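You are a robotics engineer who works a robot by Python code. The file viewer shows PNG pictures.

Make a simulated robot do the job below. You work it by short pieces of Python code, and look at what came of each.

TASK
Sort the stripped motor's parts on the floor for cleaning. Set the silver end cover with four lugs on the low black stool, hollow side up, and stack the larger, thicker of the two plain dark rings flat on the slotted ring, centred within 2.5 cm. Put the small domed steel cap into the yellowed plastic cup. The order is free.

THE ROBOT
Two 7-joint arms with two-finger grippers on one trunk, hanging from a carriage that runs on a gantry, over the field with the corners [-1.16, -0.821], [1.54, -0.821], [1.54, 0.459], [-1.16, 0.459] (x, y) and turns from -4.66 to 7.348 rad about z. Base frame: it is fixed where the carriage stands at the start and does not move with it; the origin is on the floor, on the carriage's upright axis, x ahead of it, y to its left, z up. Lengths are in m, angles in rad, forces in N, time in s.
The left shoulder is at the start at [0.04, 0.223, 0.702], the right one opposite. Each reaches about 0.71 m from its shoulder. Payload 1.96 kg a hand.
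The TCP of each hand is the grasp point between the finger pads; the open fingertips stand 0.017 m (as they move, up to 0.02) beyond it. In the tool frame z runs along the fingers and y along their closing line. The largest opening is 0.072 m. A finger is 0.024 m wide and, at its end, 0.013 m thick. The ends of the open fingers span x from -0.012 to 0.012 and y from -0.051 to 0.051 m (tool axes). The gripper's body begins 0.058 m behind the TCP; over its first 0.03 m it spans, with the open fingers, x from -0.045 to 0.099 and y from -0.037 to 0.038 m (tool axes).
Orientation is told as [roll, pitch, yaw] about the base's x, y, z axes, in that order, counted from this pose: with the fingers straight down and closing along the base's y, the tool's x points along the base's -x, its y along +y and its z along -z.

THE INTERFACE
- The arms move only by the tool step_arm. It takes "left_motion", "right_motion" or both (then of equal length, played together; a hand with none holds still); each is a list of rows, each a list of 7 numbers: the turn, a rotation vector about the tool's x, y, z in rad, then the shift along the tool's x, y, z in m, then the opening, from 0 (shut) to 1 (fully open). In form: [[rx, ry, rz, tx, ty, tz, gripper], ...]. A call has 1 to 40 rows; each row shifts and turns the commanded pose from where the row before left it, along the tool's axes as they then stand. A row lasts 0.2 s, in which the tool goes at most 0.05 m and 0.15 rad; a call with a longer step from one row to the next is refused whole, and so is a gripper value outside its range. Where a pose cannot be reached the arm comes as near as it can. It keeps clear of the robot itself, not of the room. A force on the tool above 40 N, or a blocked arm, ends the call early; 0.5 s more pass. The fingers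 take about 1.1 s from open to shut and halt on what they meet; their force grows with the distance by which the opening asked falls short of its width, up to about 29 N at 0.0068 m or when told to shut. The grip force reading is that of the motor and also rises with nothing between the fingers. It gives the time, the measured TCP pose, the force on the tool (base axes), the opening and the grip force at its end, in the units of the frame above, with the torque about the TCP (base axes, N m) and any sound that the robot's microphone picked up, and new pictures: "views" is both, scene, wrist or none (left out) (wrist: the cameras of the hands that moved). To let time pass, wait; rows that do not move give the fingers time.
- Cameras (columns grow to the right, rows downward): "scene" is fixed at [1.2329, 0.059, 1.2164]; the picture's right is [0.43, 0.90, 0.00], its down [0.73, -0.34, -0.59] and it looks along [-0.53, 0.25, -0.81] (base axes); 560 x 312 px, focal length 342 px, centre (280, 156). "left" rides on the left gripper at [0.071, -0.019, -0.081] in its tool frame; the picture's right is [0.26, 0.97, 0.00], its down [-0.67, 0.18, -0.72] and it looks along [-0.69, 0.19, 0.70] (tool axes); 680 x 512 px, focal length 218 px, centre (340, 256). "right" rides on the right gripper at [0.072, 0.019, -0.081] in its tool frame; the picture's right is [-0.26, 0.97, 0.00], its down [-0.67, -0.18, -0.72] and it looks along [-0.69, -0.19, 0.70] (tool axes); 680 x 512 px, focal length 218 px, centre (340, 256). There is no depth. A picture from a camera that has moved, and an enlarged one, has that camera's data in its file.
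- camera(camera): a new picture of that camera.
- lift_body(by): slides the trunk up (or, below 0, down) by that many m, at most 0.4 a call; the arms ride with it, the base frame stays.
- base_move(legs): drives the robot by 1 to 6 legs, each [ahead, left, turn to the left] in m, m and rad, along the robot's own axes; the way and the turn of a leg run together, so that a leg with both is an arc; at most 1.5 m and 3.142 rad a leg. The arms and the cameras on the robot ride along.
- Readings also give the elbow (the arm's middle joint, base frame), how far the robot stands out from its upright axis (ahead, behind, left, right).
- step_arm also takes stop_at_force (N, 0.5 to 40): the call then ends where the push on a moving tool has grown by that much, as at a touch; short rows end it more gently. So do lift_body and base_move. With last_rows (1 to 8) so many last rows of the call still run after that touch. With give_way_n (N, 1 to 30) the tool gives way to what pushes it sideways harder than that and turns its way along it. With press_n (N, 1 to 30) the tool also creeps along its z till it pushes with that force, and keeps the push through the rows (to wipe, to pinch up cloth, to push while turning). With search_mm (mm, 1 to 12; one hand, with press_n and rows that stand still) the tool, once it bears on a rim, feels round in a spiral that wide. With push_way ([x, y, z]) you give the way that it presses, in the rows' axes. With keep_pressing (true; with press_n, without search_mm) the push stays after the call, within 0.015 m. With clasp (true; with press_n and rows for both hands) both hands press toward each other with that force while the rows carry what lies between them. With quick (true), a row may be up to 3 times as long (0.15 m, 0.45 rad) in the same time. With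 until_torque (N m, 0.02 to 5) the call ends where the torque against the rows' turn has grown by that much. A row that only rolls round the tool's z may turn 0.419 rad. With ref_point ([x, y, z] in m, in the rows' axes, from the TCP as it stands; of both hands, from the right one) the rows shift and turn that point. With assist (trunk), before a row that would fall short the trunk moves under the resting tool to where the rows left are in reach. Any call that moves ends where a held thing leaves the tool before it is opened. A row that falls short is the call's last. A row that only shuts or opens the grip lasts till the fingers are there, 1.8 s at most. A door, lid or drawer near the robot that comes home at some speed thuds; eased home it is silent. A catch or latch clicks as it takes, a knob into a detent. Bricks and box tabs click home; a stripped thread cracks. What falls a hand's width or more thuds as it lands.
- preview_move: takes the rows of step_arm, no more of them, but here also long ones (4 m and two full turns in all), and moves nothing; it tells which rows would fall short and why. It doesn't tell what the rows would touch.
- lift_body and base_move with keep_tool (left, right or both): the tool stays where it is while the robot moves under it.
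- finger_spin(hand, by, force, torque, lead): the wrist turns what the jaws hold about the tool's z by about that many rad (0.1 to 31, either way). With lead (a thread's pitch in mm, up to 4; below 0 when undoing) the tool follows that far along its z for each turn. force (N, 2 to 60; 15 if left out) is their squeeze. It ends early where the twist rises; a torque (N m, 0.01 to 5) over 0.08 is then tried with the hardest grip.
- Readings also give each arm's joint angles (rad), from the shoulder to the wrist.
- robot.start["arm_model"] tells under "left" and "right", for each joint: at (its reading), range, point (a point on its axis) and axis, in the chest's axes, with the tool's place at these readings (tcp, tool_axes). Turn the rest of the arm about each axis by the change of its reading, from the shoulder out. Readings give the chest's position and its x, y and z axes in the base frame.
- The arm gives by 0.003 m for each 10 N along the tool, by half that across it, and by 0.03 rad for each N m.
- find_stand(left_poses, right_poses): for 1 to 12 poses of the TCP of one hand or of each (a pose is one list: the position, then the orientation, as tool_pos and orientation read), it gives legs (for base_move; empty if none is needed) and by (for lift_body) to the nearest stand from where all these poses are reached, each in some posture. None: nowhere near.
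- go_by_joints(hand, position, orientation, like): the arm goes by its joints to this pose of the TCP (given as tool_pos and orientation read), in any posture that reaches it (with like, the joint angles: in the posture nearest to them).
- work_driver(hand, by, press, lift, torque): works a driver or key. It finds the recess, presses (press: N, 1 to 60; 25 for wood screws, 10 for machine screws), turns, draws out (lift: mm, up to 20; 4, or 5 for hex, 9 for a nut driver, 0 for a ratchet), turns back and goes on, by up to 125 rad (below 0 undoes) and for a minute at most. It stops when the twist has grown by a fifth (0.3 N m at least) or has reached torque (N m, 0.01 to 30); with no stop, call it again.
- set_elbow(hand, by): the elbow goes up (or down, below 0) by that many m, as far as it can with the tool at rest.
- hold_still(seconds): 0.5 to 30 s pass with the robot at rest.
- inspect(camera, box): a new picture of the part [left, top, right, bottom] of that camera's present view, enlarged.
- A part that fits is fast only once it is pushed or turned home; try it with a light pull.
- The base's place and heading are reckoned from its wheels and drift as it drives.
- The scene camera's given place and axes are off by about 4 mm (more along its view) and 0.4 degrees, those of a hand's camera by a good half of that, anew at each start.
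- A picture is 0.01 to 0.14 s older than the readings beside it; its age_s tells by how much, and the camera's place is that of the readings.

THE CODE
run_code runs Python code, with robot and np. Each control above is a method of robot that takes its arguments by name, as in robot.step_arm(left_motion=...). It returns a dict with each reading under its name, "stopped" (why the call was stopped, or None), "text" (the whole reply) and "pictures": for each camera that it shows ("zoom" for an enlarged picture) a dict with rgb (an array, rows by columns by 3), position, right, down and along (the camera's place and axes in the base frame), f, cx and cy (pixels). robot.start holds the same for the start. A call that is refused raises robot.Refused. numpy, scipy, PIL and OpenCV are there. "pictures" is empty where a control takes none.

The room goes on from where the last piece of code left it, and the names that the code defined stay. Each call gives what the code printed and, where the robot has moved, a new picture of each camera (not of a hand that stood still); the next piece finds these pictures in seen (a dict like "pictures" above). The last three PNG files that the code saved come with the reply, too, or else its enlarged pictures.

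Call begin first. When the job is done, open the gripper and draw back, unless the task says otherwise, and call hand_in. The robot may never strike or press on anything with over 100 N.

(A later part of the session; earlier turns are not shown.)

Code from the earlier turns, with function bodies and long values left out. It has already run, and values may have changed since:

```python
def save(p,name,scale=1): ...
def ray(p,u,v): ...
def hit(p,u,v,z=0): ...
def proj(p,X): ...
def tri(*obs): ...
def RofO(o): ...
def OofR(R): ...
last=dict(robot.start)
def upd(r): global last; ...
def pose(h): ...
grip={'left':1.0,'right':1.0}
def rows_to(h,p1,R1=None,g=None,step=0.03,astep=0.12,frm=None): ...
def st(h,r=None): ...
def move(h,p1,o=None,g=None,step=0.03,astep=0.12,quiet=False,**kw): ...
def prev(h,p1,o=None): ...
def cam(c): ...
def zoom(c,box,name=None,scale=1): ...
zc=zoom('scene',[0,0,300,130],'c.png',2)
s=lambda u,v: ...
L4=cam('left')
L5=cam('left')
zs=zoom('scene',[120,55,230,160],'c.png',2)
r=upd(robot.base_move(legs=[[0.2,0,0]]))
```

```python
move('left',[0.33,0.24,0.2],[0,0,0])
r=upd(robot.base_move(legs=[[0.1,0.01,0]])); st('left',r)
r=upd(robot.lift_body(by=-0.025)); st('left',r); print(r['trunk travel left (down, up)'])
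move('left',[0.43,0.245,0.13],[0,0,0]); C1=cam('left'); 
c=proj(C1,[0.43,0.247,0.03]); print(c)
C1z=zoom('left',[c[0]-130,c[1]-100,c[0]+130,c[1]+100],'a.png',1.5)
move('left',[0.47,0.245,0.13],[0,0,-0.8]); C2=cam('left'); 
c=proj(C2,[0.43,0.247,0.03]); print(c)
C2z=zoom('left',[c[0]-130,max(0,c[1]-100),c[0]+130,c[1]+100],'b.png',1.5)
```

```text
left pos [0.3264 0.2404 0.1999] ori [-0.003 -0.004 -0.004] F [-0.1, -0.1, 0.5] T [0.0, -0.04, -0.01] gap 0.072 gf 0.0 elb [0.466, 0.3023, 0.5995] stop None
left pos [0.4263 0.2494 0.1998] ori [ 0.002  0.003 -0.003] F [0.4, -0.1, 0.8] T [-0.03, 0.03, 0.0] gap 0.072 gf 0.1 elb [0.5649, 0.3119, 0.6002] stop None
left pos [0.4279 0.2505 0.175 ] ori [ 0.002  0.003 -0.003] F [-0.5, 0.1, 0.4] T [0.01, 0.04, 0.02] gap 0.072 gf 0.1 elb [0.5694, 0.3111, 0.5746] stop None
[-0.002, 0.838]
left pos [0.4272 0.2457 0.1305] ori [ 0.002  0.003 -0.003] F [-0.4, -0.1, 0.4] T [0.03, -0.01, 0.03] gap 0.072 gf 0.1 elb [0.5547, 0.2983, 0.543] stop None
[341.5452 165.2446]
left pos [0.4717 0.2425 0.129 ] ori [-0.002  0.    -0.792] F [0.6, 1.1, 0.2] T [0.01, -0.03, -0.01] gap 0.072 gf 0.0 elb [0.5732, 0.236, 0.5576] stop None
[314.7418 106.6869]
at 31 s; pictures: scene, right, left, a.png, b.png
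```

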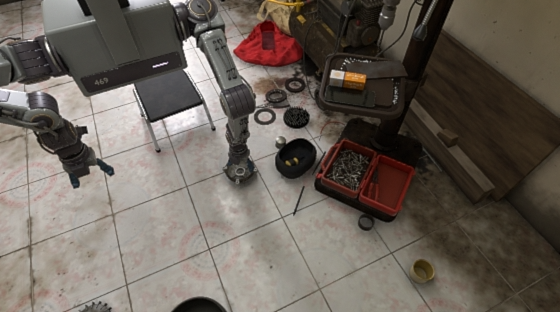

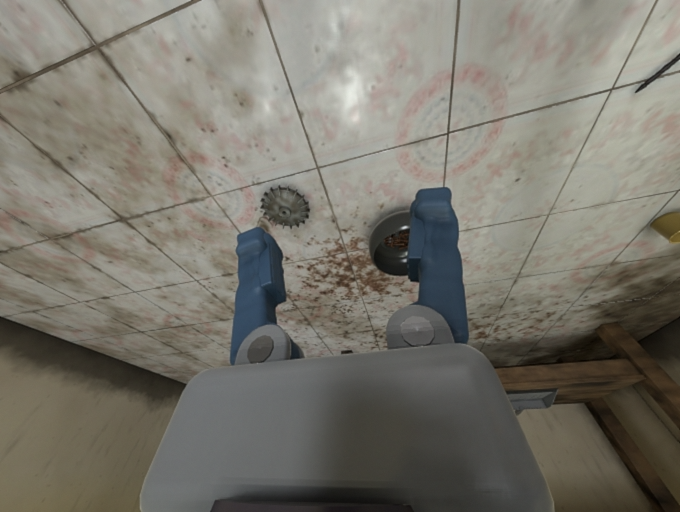

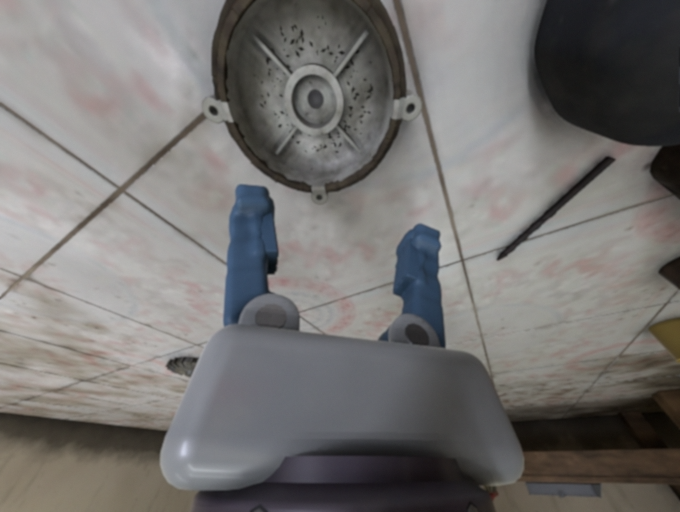

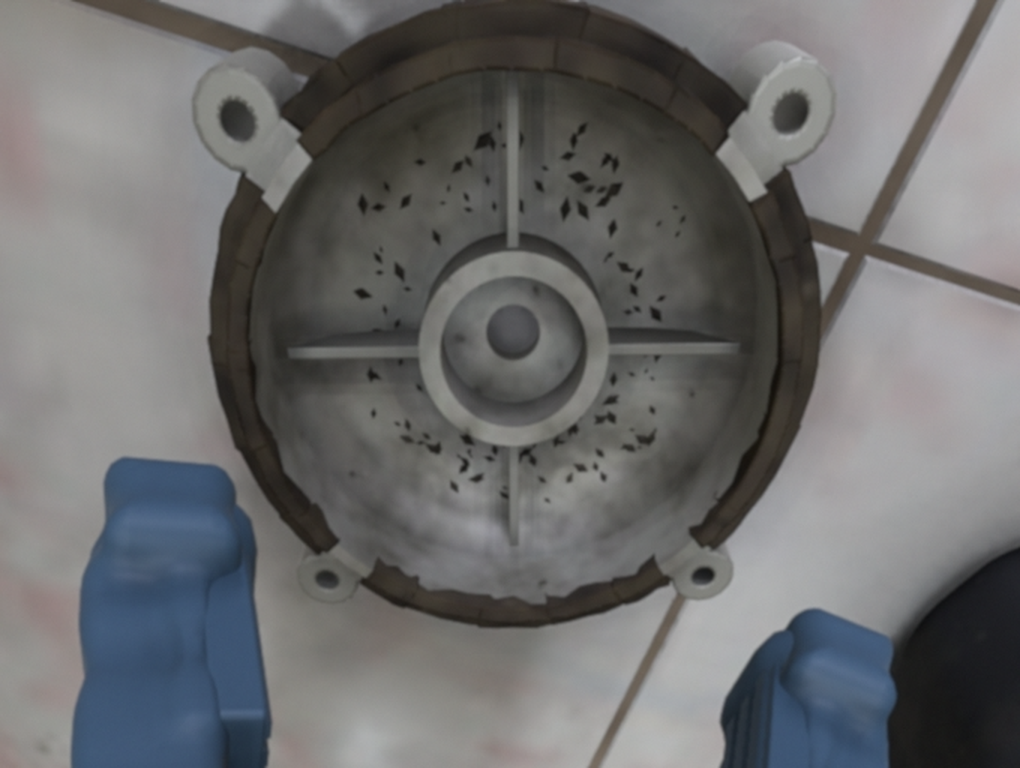

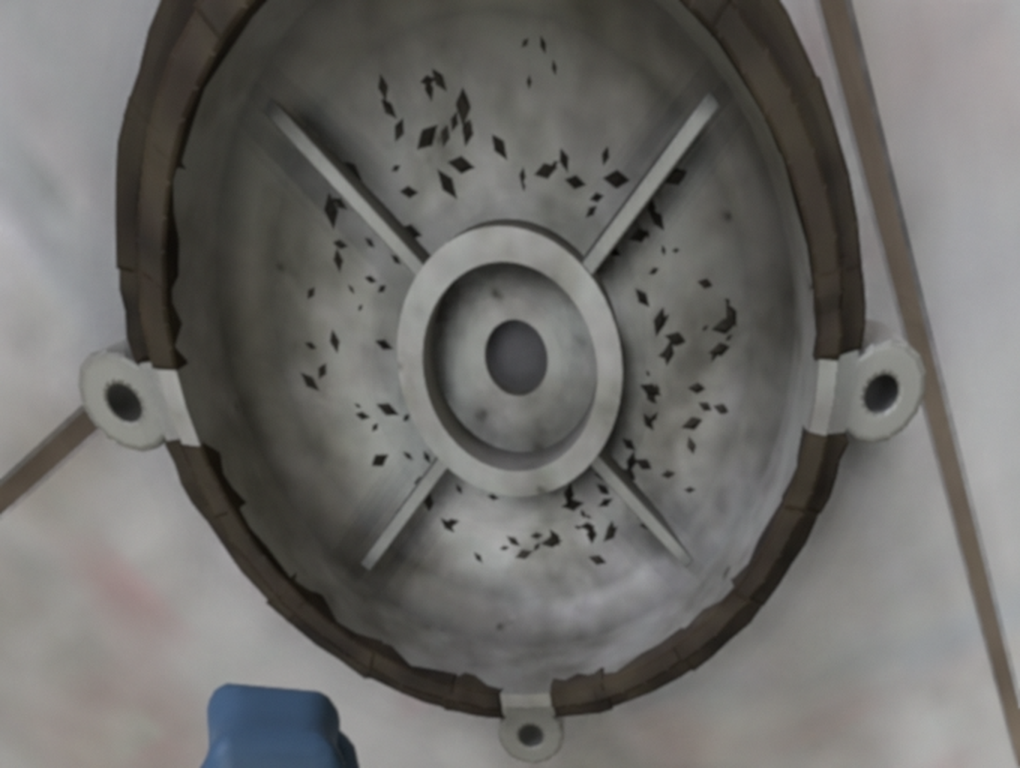

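```python
for n,a,b in [('TL',(237,119),(123,401)),('BL',(326,579),(531,735)),('BR',(703,575),(880,393)),('hole',(513,332),(516,357)),('ribL out',(289,353),(366,567)),('ribB out',(514,545),(688,563)),('ribR out',(738,347),(712,99)),('ribL in',(419,351),(441,464)),('ribR in',(608,348),(589,268)),('ribT in',(513,246),(419,268)),('ribB in',(514,447),(598,462))]:
    print(n,tri((C1z,*s(*a)),(C2z,*s(*b))))
for z in (0.02,0.025,0.03):
    a=[hit(C1z,*s(*q),z) for q in [(419,347),(609,347),(513,250),(513,446)]]
    b=[hit(C2z,*s(*q),z) for q in [(398,357),(623,362),(503,224),(520,497)]]
    print(z,np.mean(a,0),np.mean(b,0),np.linalg.norm(a[0]-a[1]),np.linalg.norm(b[0]-b[1]))
```

```text
TL (array([0.3961, 0.189 , 0.0379]), [array([-2.,  2.]), array([-0.2, -3.2])])
BL (array([0.486 , 0.2139, 0.0379]), [array([-1.5,  1.5]), array([ 0.4, -2.4])])
BR (array([0.4611, 0.3037, 0.0374]), [array([-2.5,  1.5]), array([ 1.6, -4.8])])
hole (array([0.4287, 0.2464, 0.0052]), [array([-1.9,  1.5]), array([ 0.4, -3.4])])
ribL out (array([0.4423, 0.1975, 0.0165]), [array([-2. ,  1.9]), array([ 0.2, -3.1])])
ribB out (array([0.4773, 0.2599, 0.0174]), [array([-1.8,  1.5]), array([ 0.7, -3.1])])
ribR out (array([0.4151, 0.2952, 0.0154]), [array([-2.6,  1.6]), array([ 1.1, -5.7])])
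ribL in (array([0.434 , 0.2255, 0.0182]), [array([-3.1,  2.7]), array([ 0.4, -5.1])])
ribR in (array([0.4232, 0.2671, 0.0147]), [array([-2.5,  1.8]), array([ 0.7, -4.8])])
ribT in (array([0.4081, 0.2407, 0.0166]), [array([-1.8,  1.4]), array([ 0.2, -3.3])])
ribB in (array([0.4505, 0.2527, 0.0168]), [array([-1.6,  1.2]), array([ 0.5, -2.8])])
0.02 [0.4268 0.2466 0.02  ] [0.4285 0.2467 0.02  ] 0.04195871039245148 0.041998771535167956
0.025 [0.425 0.246 0.025] [0.428  0.2476 0.025 ] 0.040856853501893435 0.04089120899468357
0.03 [0.4231 0.2454 0.03  ] [0.4274 0.2485 0.03  ] 0.03975499661133537 0.03978364645419918
at 31 s; pictures: none, as the robot has not moved
```

```python
cc=np.array([0.4283,0.2465])
move('left',[*cc,0.10],[0,0,-0.517],g=0.76)
move('left',[*cc,0.052],[0,0,-0.517],step=0.015)
C3=cam('left'); c=proj(C3,[*cc,0.02]); print(c)
C3z=zoom('left',[190,130,490,355],'a.png',1.5)
print(last['left_joint angles'])
```

```text
left pos [0.4278 0.2481 0.098 ] ori [ 0.002 -0.004 -0.519] F [0.4, -0.5, 0.3] T [-0.01, -0.01, 0.01] gap 0.0551 gf 0.0 elb [0.5471, 0.2606, 0.5222] stop None
left pos [0.4297 0.2468 0.0533] ori [ 0.002 -0.004 -0.519] F [0.3, -0.4, -0.4] T [0.02, 0.02, 0.01] gap 0.0551 gf 0.1 elb [0.5205, 0.2548, 0.4884] stop None
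[341.7831 202.5364]
[0.846, 0.086, 0.059, 1.279, -0.016, 0.435, -0.632]
at 34 s; pictures: scene, left, a.png
```

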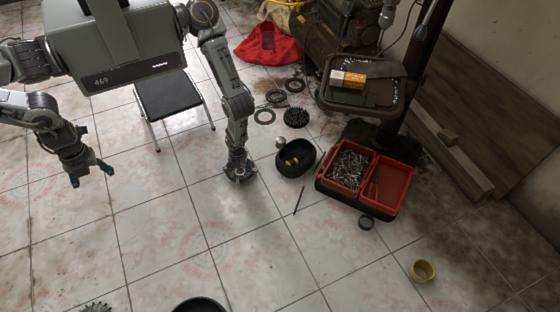

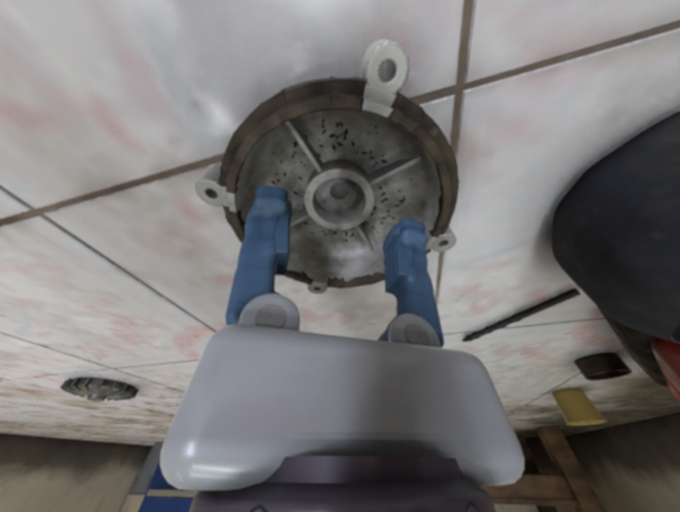

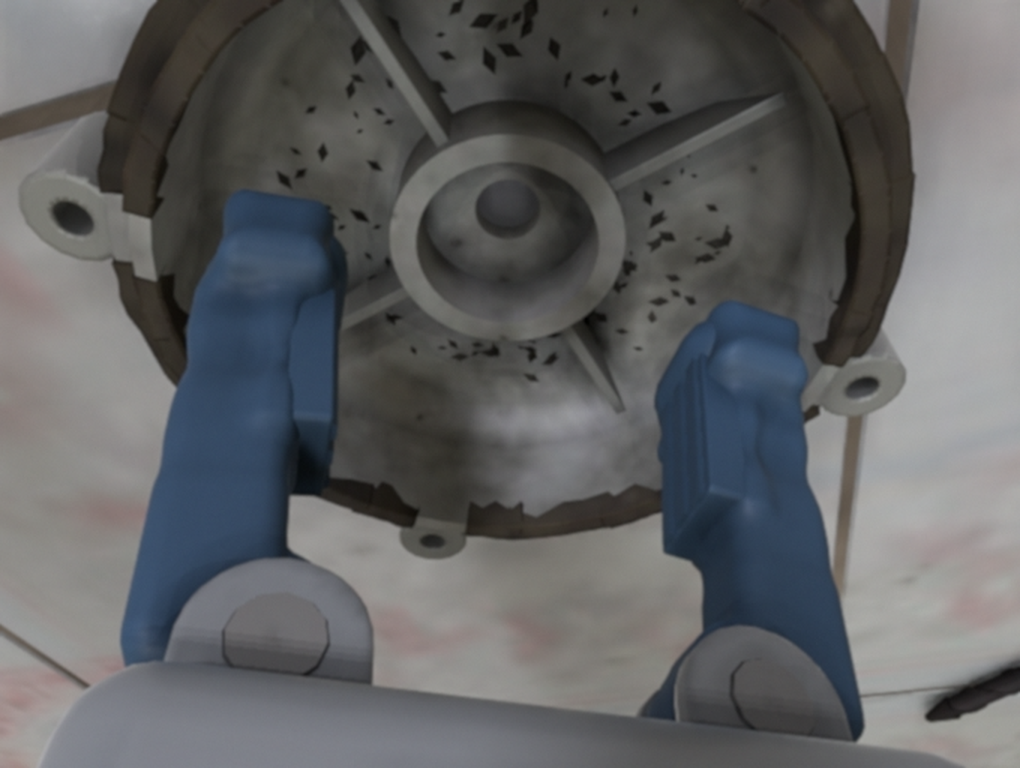

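```python
print(hit(C3z,*s(508,237),0.021),hit(C3z,*s(508,237),0.018))
print(tri((C3z,*s(508,208)),(C2z,*s(516,357)),(C1z,*s(513,332))))
r=move('left',[0.4280,0.2463,0.024],[0,0,-0.517],g=0.72,step=0.003,stop_at_force=3)
C4z=zoom('left',[190,130,490,355],'a.png',1.5)
```

```text
[0.4252 0.2458 0.021 ] [0.4269 0.2454 0.018 ]
(array([0.4284, 0.2459, 0.0055]), [array([3.3, 0.1]), array([-1.3, -3. ]), array([-3. ,  0.9])])
left pos [0.427  0.2463 0.0254] ori [-0.002  0.004 -0.517] F [1.0, -0.6, 0.6] T [0.02, 0.03, 0.03] gap 0.052 gf 0.1 elb [0.4916, 0.2505, 0.4632] stop None
at 36 s; pictures: scene, left, a.png
```

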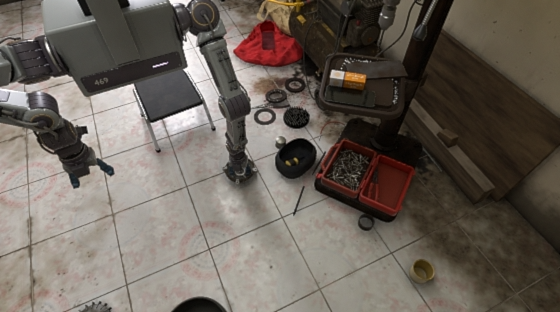

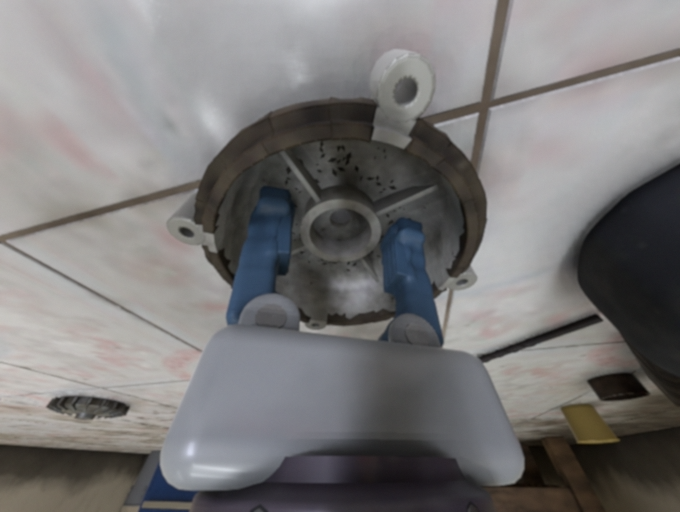

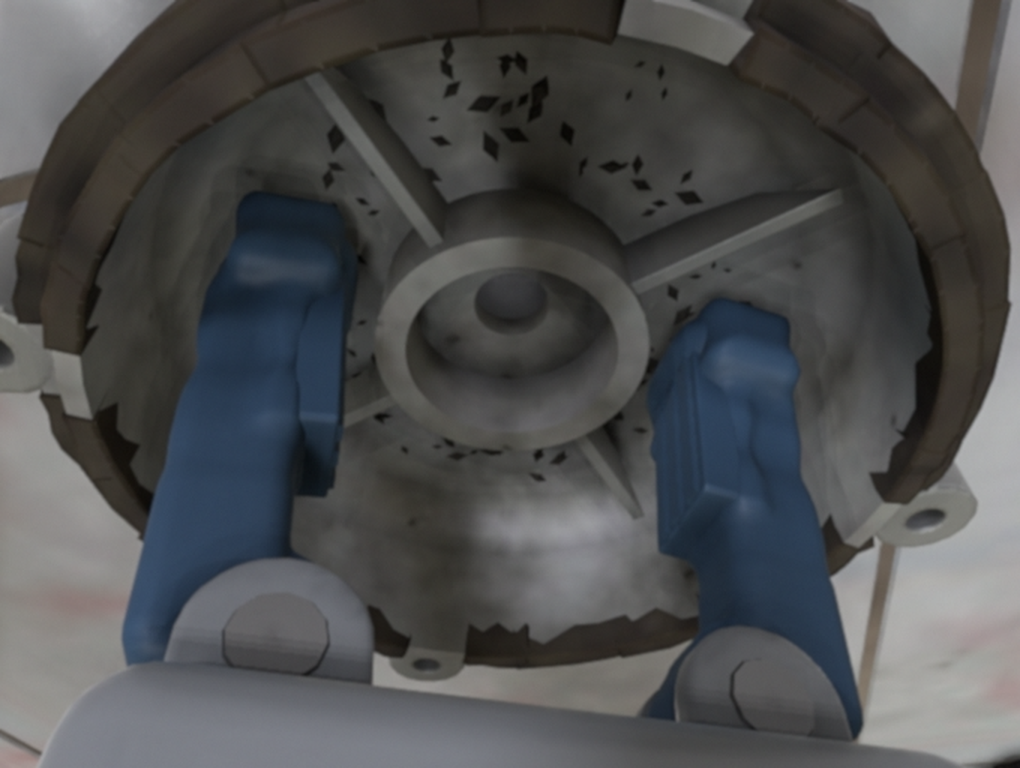

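```python
def setg(h,g,n=1,quiet=False):
    grip[h]=g
    r=upd(robot.step_arm(**{h+'_motion':[[0,0,0,0,0,0,g]]*n}))
    if not quiet: st(h,r)
    return r
def rel(h,d,**kw):
    p,R=pose(h); return move(h,p+np.array(d),None,**kw)
setg('left',0.6,2)
setg('left',0.0,3)
rel('left',[0,0,0.03],step=0.006)
r=upd(robot.hold_still(seconds=1)); st('left',r)
C5z=zoom('left',[190,130,490,355],'a.png',1.5)
```

```text
left pos [0.4269 0.2463 0.0254] ori [-0.002  0.004 -0.517] F [0.9, 0.2, -0.1] T [0.02, -0.01, -0.03] gap 0.0426 gf 0.2 elb [0.4916, 0.2505, 0.4632] stop None
left pos [0.4269 0.2462 0.0254] ori [-0.002  0.004 -0.517] F [-0.5, -0.1, -0.2] T [0.03, 0.01, -0.01] gap 0.0426 gf 26.4 elb [0.4916, 0.2505, 0.4632] stop None
left pos [0.4274 0.2449 0.0548] ori [-0.002  0.004 -0.517] F [-0.7, -0.1, -2.0] T [0.04, 0.03, -0.01] gap 0.0426 gf 26.2 elb [0.5162, 0.2533, 0.4896] stop None
left pos [0.4273 0.2447 0.0548] ori [-0.002  0.004 -0.517] F [0.1, 0.6, -1.8] T [-0.01, -0.01, 0.03] gap 0.0426 gf 26.4 elb [0.5162, 0.2533, 0.4896] stop None
at 41 s; pictures: scene, left, a.png
```

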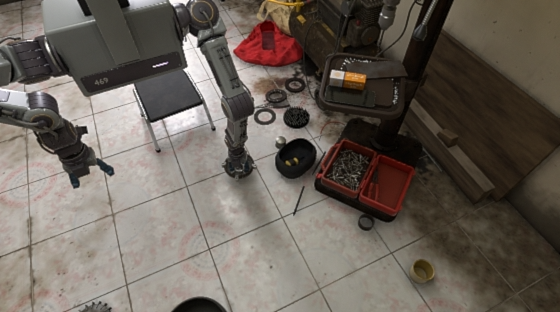

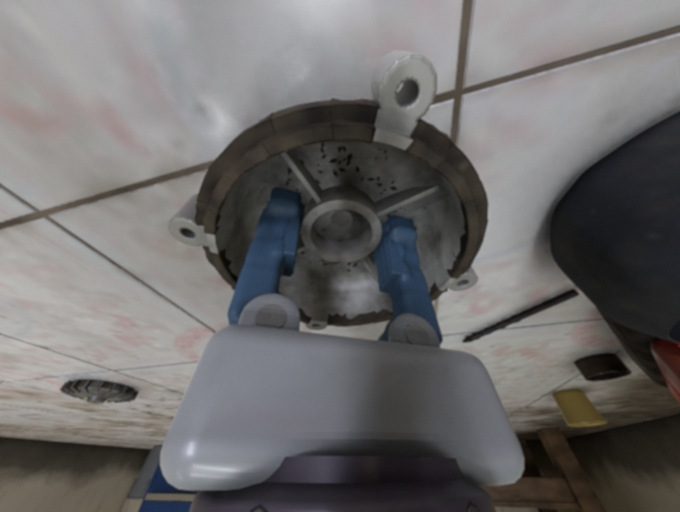

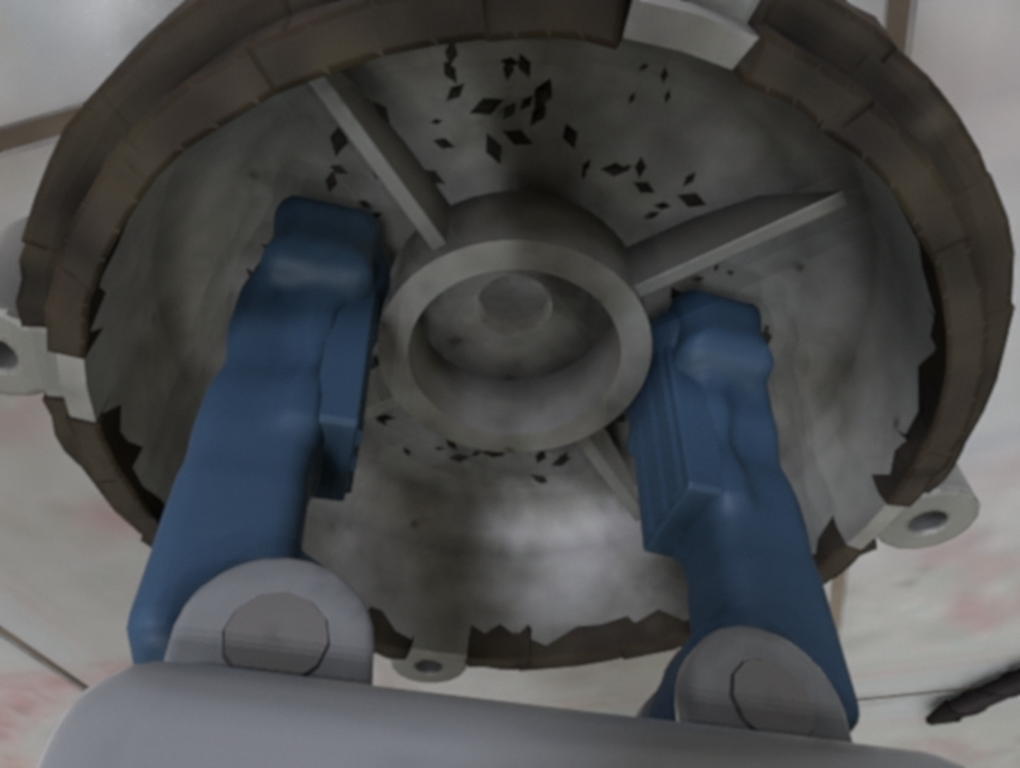

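```python
move('left',[0.48,0.24,0.30],[0,0,-0.517],step=0.02)
print(last['robot x, y, heading'])
p,_=pose('left')
d=np.array([0.023,0.081])-p[:2]
r=upd(robot.base_move(legs=[[float(d[0]),float(d[1]),0]])); st('left',r); print(r['robot x, y, heading'])
zs=zoom('scene',[120,45,230,150],'c.png',2)
```

```text
left pos [0.44   0.2432 0.1222] ori [-0.002  0.004 -0.517] F [0.4, 0.3, 0.3] T [0.0, -0.05, 0.02] gap 0.0 gf 8.7 elb [0.5616, 0.2611, 0.5414] stop stopped in row 6 (left hand): the held thing left the tool; the commanded pose is now the measured one
[0.3003, 0.0101, -0.001]
left pos [0.2433 0.1673 0.1234] ori [-0.003  0.012 -0.526] F [-0.1, -0.3, -0.5] T [0.0, 0.01, -0.04] gap 0.0 gf 25.0 elb [0.364, 0.1848, 0.545] stop stopped in leg 1: the robot was blocked (left hand on something outside, left, 0.20 m up); the commanded pose is now the measured one
[0.1014, -0.0677, 0.003]
at 50 s; pictures: scene, right, left, c.png
```

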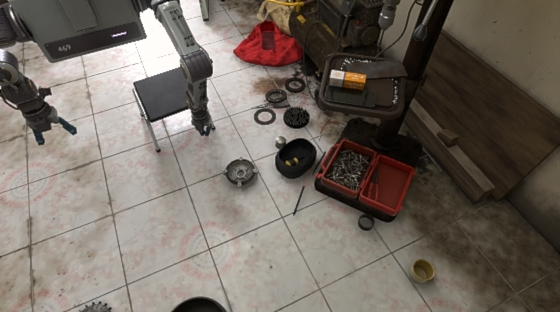

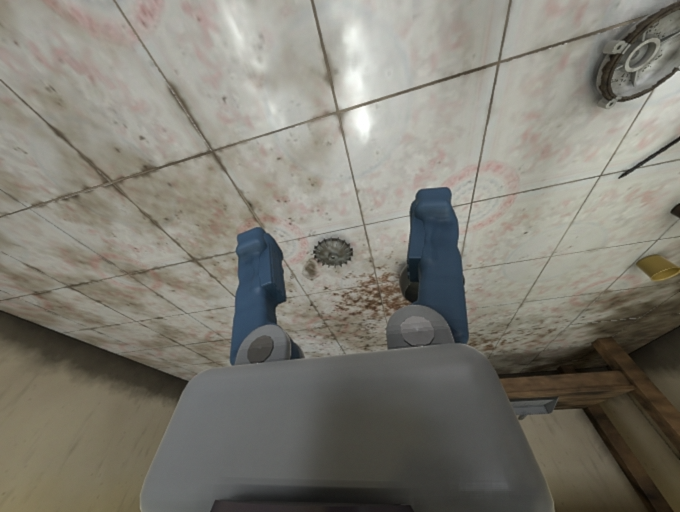

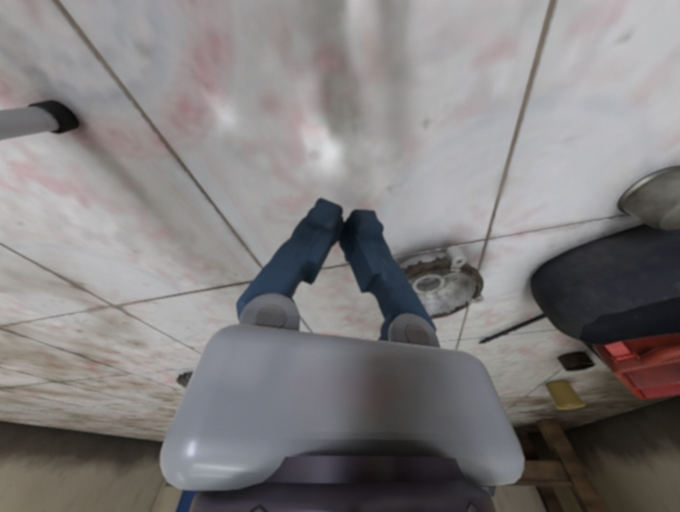

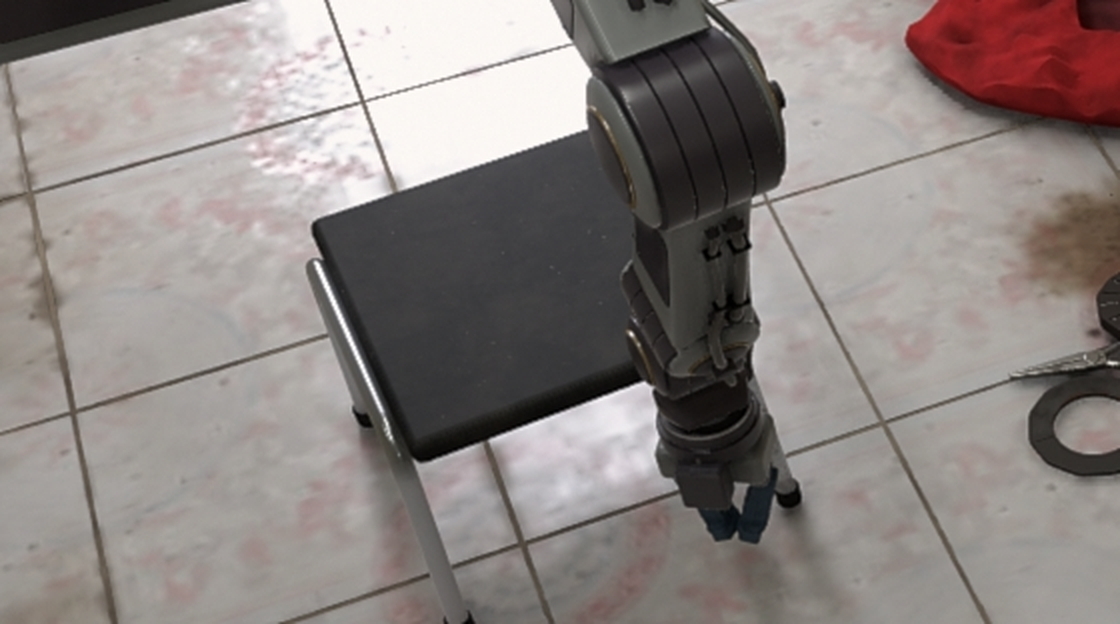

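```python
class Stop(Exception): pass
_move=move
def move(h,p1,o=None,allow=False,**kw):
    r=_move(h,p1,o,**kw)
    if r['stopped'] and not allow and 'stop_at_force' not in kw: raise Stop(r['stopped'])
    return r
def drive(legs,**kw):
    r=upd(robot.base_move(legs=[[float(x) for x in l] for l in legs],**kw)); st('left',r); print('base',r['robot x, y, heading'])
    if r['stopped']: raise Stop(r['stopped'])
    return r
rel('left',[0.04,0.01,0.0],step=0.01)
rel('left',[0.0,0.0,0.10])
drive([[0.2,0.075,0]])
move('left',[0.44,0.245,0.14],[0,0,-0.517],g=1)
zs2=zoom('scene',[120,55,230,160],'c.png',2)
D1=cam('left'); c=proj(D1,[0.44,0.245,0.02]);D1z=zoom('left',[c[0]-130,max(0,c[1]-100),c[0]+130,c[1]+100],'a.png',1.5)
zg=zoom('scene',[50,120,130,200],'b.png',2)
def totool(p,u,v,x,tp,tR):
    o,d=ray(p,u,v); o=tR.T@(o-tp); d=tR.T@d
    return o+d*(x-o[0])/d[0]
tp=np.array([0.4273,0.2447,0.0548]);tR=RofO([-0.002,0.004,-0.517])
for q in [(362,420),(383,290),(325,418),(690,485),(672,370),(720,492),(378,215),(672,295)]:
    print(q,totool(C5z,*s(*q),0.009,tp,tR))
```

```text
left pos [0.28   0.1771 0.1224] ori [-0.003  0.012 -0.526] F [0.3, -0.4, 0.8] T [-0.04, -0.02, 0.0] gap 0.0 gf 24.7 elb [0.3695, 0.1846, 0.5589] stop None
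left pos [0.2813 0.1755 0.2234] ori [-0.003  0.01  -0.526] F [0.3, 0.7, 0.7] T [0.02, 0.04, 0.03] gap 0.0 gf 25.0 elb [0.3974, 0.1896, 0.6446] stop None
left pos [0.4824 0.2521 0.2222] ori [-0.003  0.012 -0.526] F [-0.1, -0.1, -0.4] T [0.0, -0.01, 0.01] gap 0.0 gf 24.9 elb [0.5984, 0.264, 0.6476] stop None
base [0.2957, 0.0012, 0.006]
left pos [0.4388 0.2447 0.1407] ori [-0.001 -0.002 -0.515] F [-0.4, 0.0, -0.8] T [-0.03, 0.03, 0.02] gap 0.0652 gf 0.1 elb [0.5673, 0.261, 0.5582] stop None
(362, 420) [ 0.009  -0.0192 -0.0217]
(383, 290) [ 0.009  -0.0198  0.0036]
(325, 418) [ 0.009  -0.0233 -0.0224]
(690, 485) [ 0.009   0.0215 -0.0227]
(672, 370) [ 0.009   0.0228 -0.0006]
(720, 492) [ 0.009   0.0256 -0.023 ]
(378, 215) [ 0.009  -0.0227  0.0225]
(672, 295) [0.009  0.0261 0.0191]
at 57 s; pictures: scene, right, left, c.png, a.png, b.png
```

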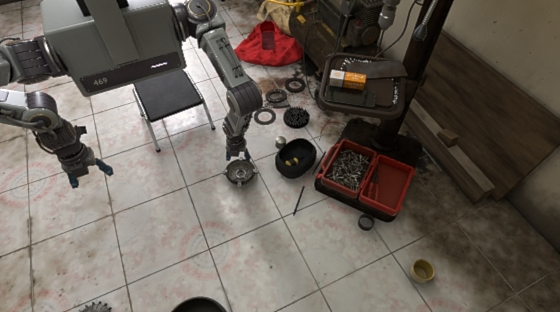

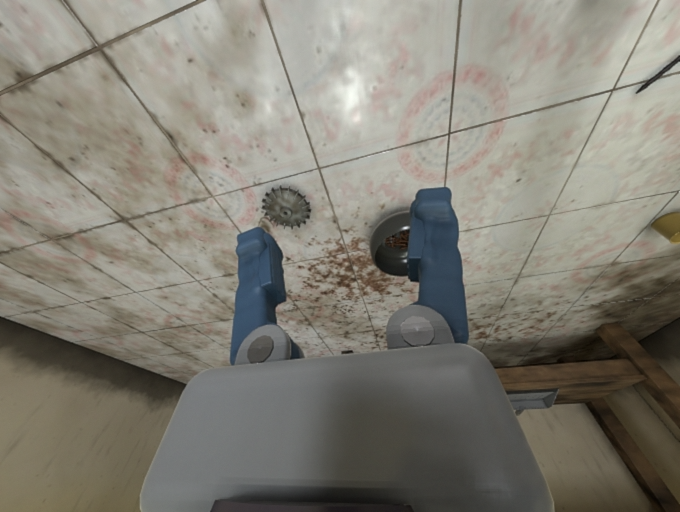

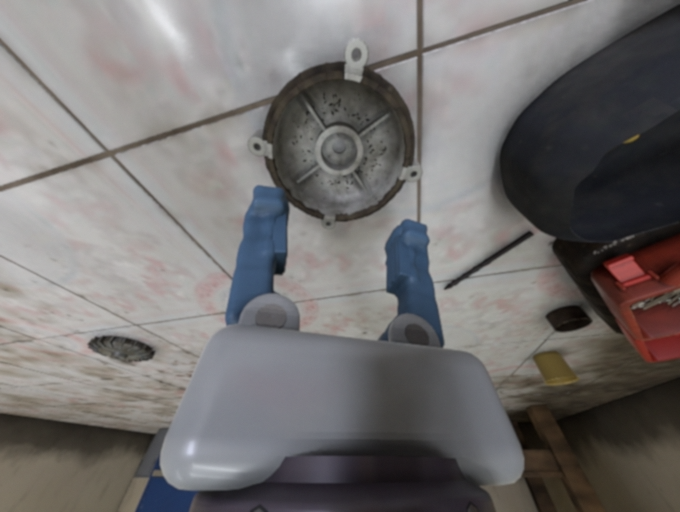

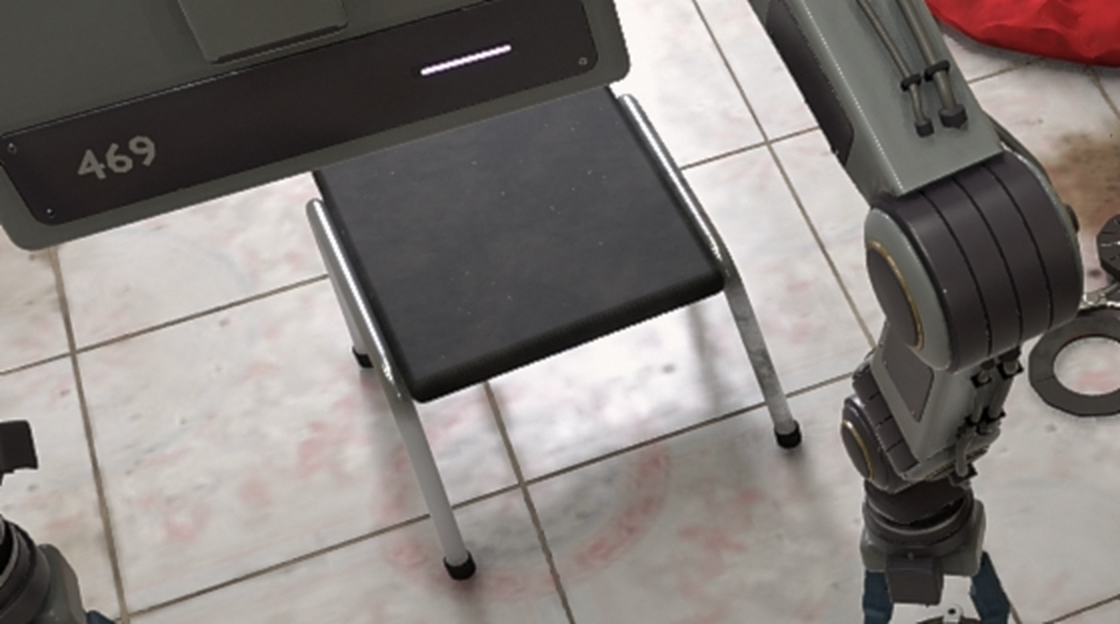

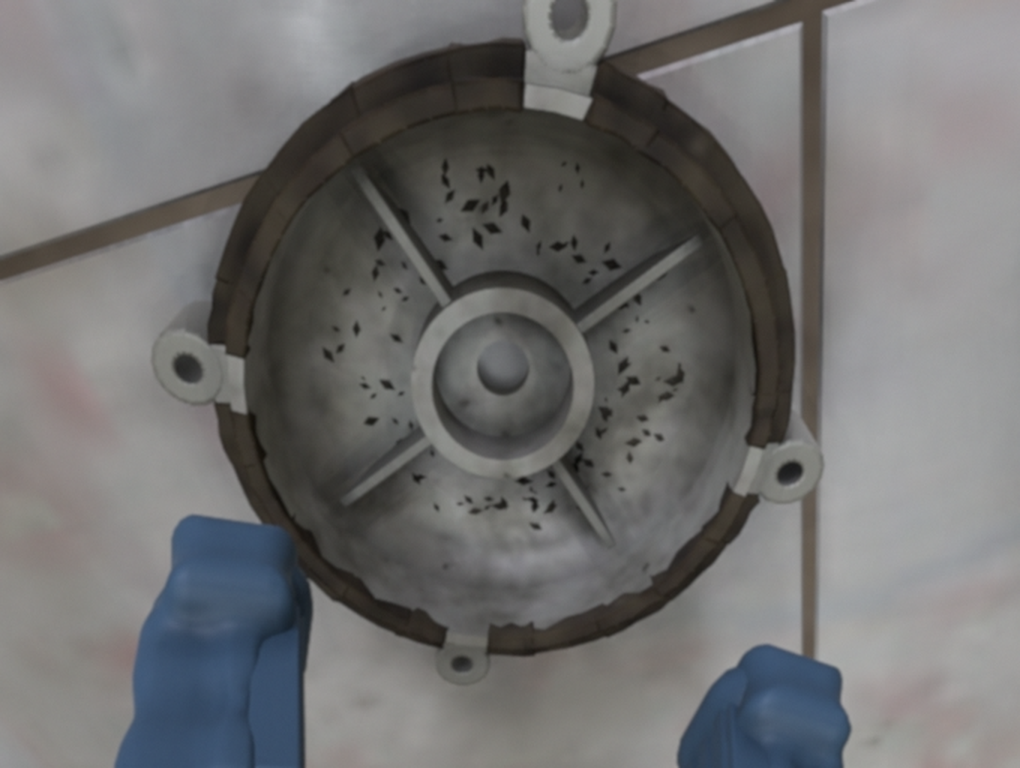

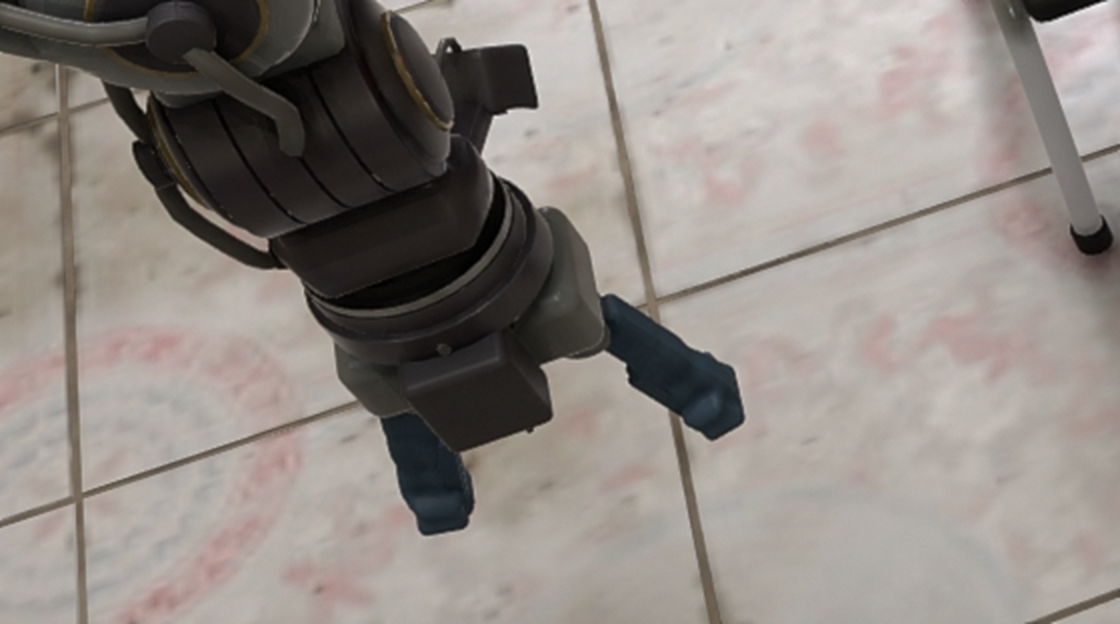

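```python
lug=[hit(D1z,*s(*q),0.0377) for q in [(186,368),(790,472),(461,663),(568,17)]]
print(lug,np.mean(lug,0), hit(D1z,*s(503,367),0.005),hit(D1z,*s(503,382),0.021))
ang=np.arctan2(*(lug[1]-lug[0])[[1,0]]); yaw=ang-np.pi/2; print(yaw)
cc=np.mean(lug,0)[:2]
ydir=np.array([np.cos(ang),np.sin(ang)])
tg=cc+0.0158*ydir
move('left',[*tg,0.08],[0,0,yaw],g=0.23)
setg('left',0.23,2)
move('left',[*tg,0.047],[0,0,yaw],step=0.01)
D2z=zoom('left',[230,140,450,305],'a.png',1.5)
```

```text
[array([0.4135, 0.1814, 0.0377]), array([0.4675, 0.3031, 0.0377]), array([0.501 , 0.2152, 0.0377]), array([0.3802, 0.2691, 0.0377])] [0.4406 0.2422 0.0377] [0.4406 0.2425 0.005 ] [0.4384 0.2432 0.021 ]
-0.4177308410173295
left pos [0.4489 0.2588 0.0799] ori [-0.002 -0.002 -0.421] F [0.0, 0.2, -1.0] T [0.0, 0.01, 0.01] gap 0.0158 gf 0.1 elb [0.536, 0.2656, 0.5136] stop None
left pos [0.4487 0.2591 0.0799] ori [ 0.    -0.002 -0.421] F [-0.6, 0.4, -0.2] T [0.02, 0.0, 0.01] gap 0.0158 gf 0.0 elb [0.536, 0.2656, 0.5136] stop None
left pos [0.446  0.2545 0.0472] ori [-0.002  0.007 -0.414] F [0.0, -1.1, -0.5] T [0.0, -0.01, 0.02] gap 0.0158 gf 0.0 elb [0.5122, 0.2589, 0.4874] stop None
at 60 s; pictures: scene, left, a.png
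```

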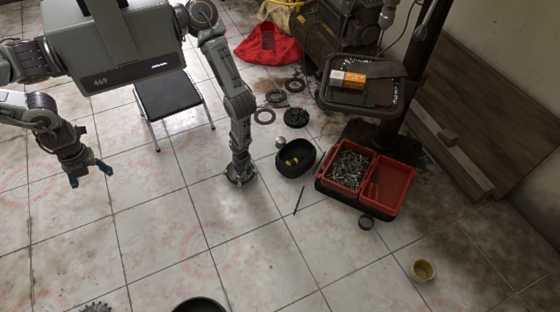

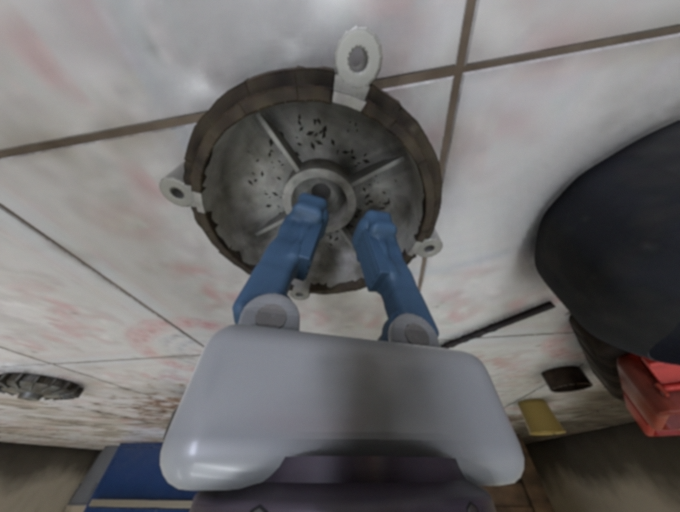

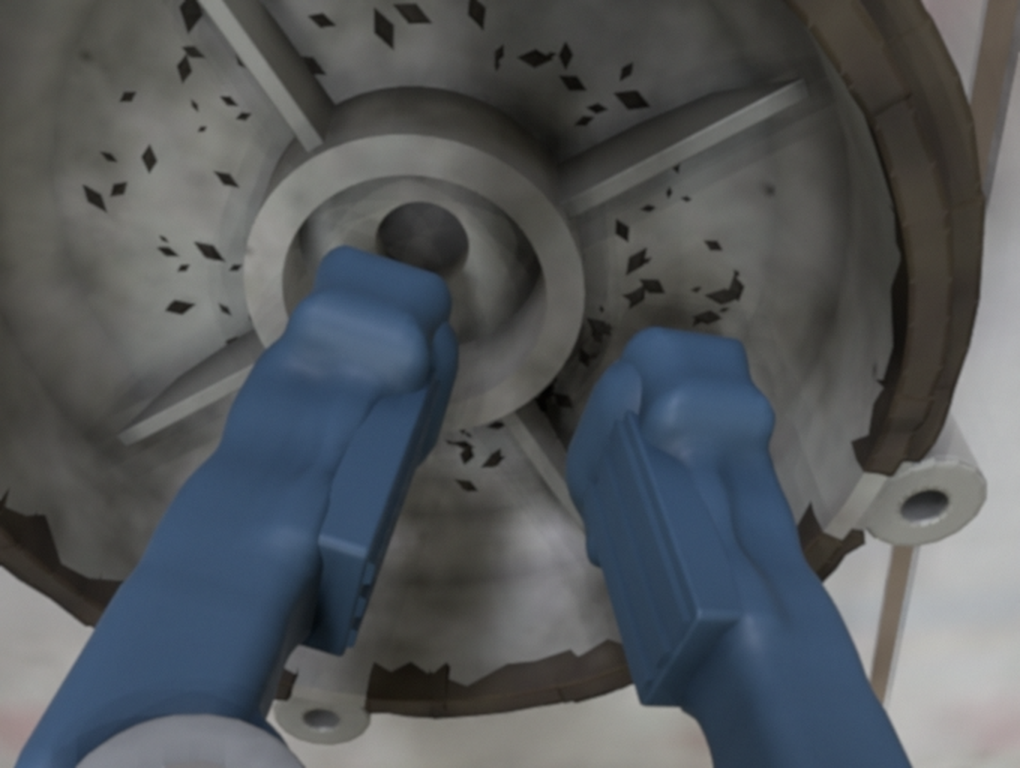

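```python
tp,tR=pose('left')
def fitc(P):
    P=np.array(P)[:,:2];A=np.c_[2*P,np.ones(len(P))];b=(P**2).sum(1);x=np.linalg.lstsq(A,b,rcond=None)[0]
    return x[:2],np.sqrt(x[2]+x[0]**2+x[1]**2)
for z in (0.018,0.02,0.022):
    c,rr=fitc([hit(D2z,*s(*q),z) for q in [(245,275),(400,135),(585,290),(520,410),(325,145),(560,210)]])
    c2,rr2=fitc([hit(D2z,*s(*q),z) for q in [(283,275),(405,175),(546,290),(500,375)]])
    print(z,c,rr,c2,rr2,tR.T@(np.r_[c,z]-tp))
print(hit(D2z,*s(423,238),0.005), tR.T@(hit(D2z,*s(423,238),0.005)-tp))
def totoolz(p,u,v,z,tp,tR):
    o,d=ray(p,u,v); o=tR.T@(o-tp); d=tR.T@d
    return o+d*(z-o[2])/d[2]
for q in [(330,250),(448,282),(635,335),(742,342)]:
    print(q,totoolz(D2z,*s(*q),0.0195,tp,tR))
for q in [(290,320),(428,360),(640,405),(773,415)]:
    print(q,totool(D2z,*s(*q),0.011,tp,tR))
```

```text
0.018 [0.44   0.2443] 0.021516148503993866 [0.4394 0.2442] 0.01622534109457923 [ 0.0012 -0.0117  0.0292]
0.02 [0.4388 0.2446] 0.021128819097983816 [0.4382 0.2446] 0.015933255746345153 [ 0.0024 -0.0119  0.0272]
0.022 [0.4376 0.245 ] 0.02074148969196732 [0.437 0.245] 0.015641170398104937 [ 0.0037 -0.012   0.0253]
[0.4384 0.2447 0.005 ] [ 0.0027 -0.012   0.0422]
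(330, 250) [ 0.0114 -0.0228  0.0195]
(448, 282) [ 0.0108 -0.0094  0.0195]
(635, 335) [0.0097 0.0135 0.0195]
(742, 342) [0.012  0.0262 0.0195]
(290, 320) [ 0.011  -0.0251  0.0054]
(428, 360) [ 0.011  -0.0108  0.0038]
(640, 405) [0.011  0.0122 0.0041]
(773, 415) [0.011  0.0284 0.0077]
at 60 s; pictures: none, as the robot has not moved
```

```python
def relt(h,d,rv=(0,0,0),n=1,**kw):
    r=upd(robot.step_arm(**{h+'_motion':[[*(np.array(rv,float)/n).tolist(),*(np.array(d,float)/n).tolist(),grip[h]]]*n},**kw)); st(h,r)
    if r['stopped'] and 'stop_at_force' not in kw: raise Stop(r['stopped'])
    return r
relt('left',[0.003,0.004,0.003],n=2)
r=relt('left',[0,0,0.017],n=9,stop_at_force=2.5)
D3z=zoom('left',[230,140,450,305],'a.png',1.5)
```

```text
left pos [0.4463 0.2602 0.044 ] ori [-0.002  0.007 -0.414] F [0.4, 0.4, -0.5] T [-0.01, -0.03, 0.0] gap 0.0158 gf 0.1 elb [0.5098, 0.2616, 0.4833] stop None
left pos [0.4452 0.2591 0.0277] ori [-0.002  0.007 -0.414] F [-0.1, -0.2, 0.3] T [0.0, -0.02, 0.02] gap 0.0158 gf 0.0 elb [0.4946, 0.2589, 0.4694] stop None
at 63 s; pictures: scene, left, a.png
```

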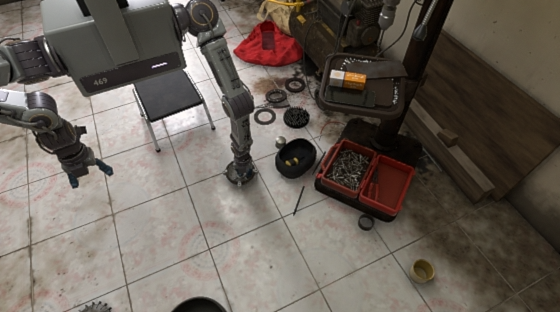

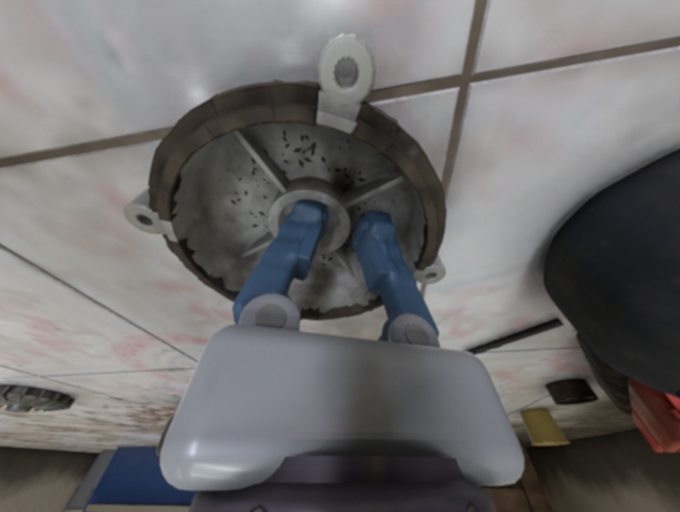

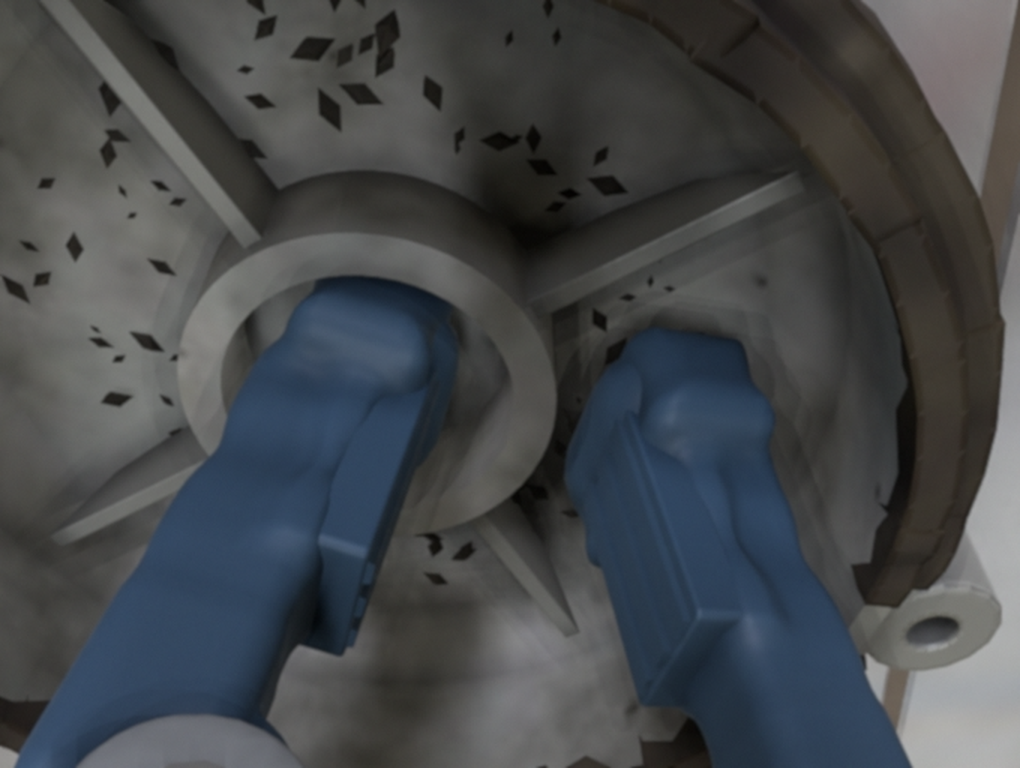

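```python
r=relt('left',[0,0,0.003],n=4,stop_at_force=2.5)
if r['stopped']: relt('left',[0,0,-0.001])
setg('left',0.0,4)
D4z=zoom('left',[140,40,500,330],'a.png',1.5)
relt('left',[0,0,-0.012],n=4)
r=upd(robot.hold_still(seconds=4)); st('left',r)
D5z=zoom('left',[140,40,500,330],'b.png',1.5)
```

```text
left pos [0.4464 0.2588 0.0246] ori [-0.002  0.007 -0.414] F [0.2, -0.5, 1.0] T [0.01, -0.03, 0.03] gap 0.0158 gf 0.0 elb [0.4931, 0.2611, 0.4689] stop None
left pos [0.4464 0.2589 0.0243] ori [-0.002  0.007 -0.414] F [0.1, 0.4, 0.6] T [0.02, -0.06, -0.03] gap 0.0058 gf 28.6 elb [0.4931, 0.2611, 0.4689] stop None
left pos [0.4459 0.2603 0.036 ] ori [ 0.     0.007 -0.414] F [0.3, -0.1, -2.3] T [0.05, 0.01, 0.0] gap 0.0058 gf 28.4 elb [0.5061, 0.2592, 0.4789] stop None
left pos [0.4456 0.2603 0.0359] ori [ 0.     0.007 -0.414] F [-0.4, -0.2, -1.9] T [0.05, -0.02, -0.02] gap 0.0058 gf 28.8 elb [0.5061, 0.2592, 0.4789] stop None
at 71 s; pictures: scene, left, a.png, b.png
```

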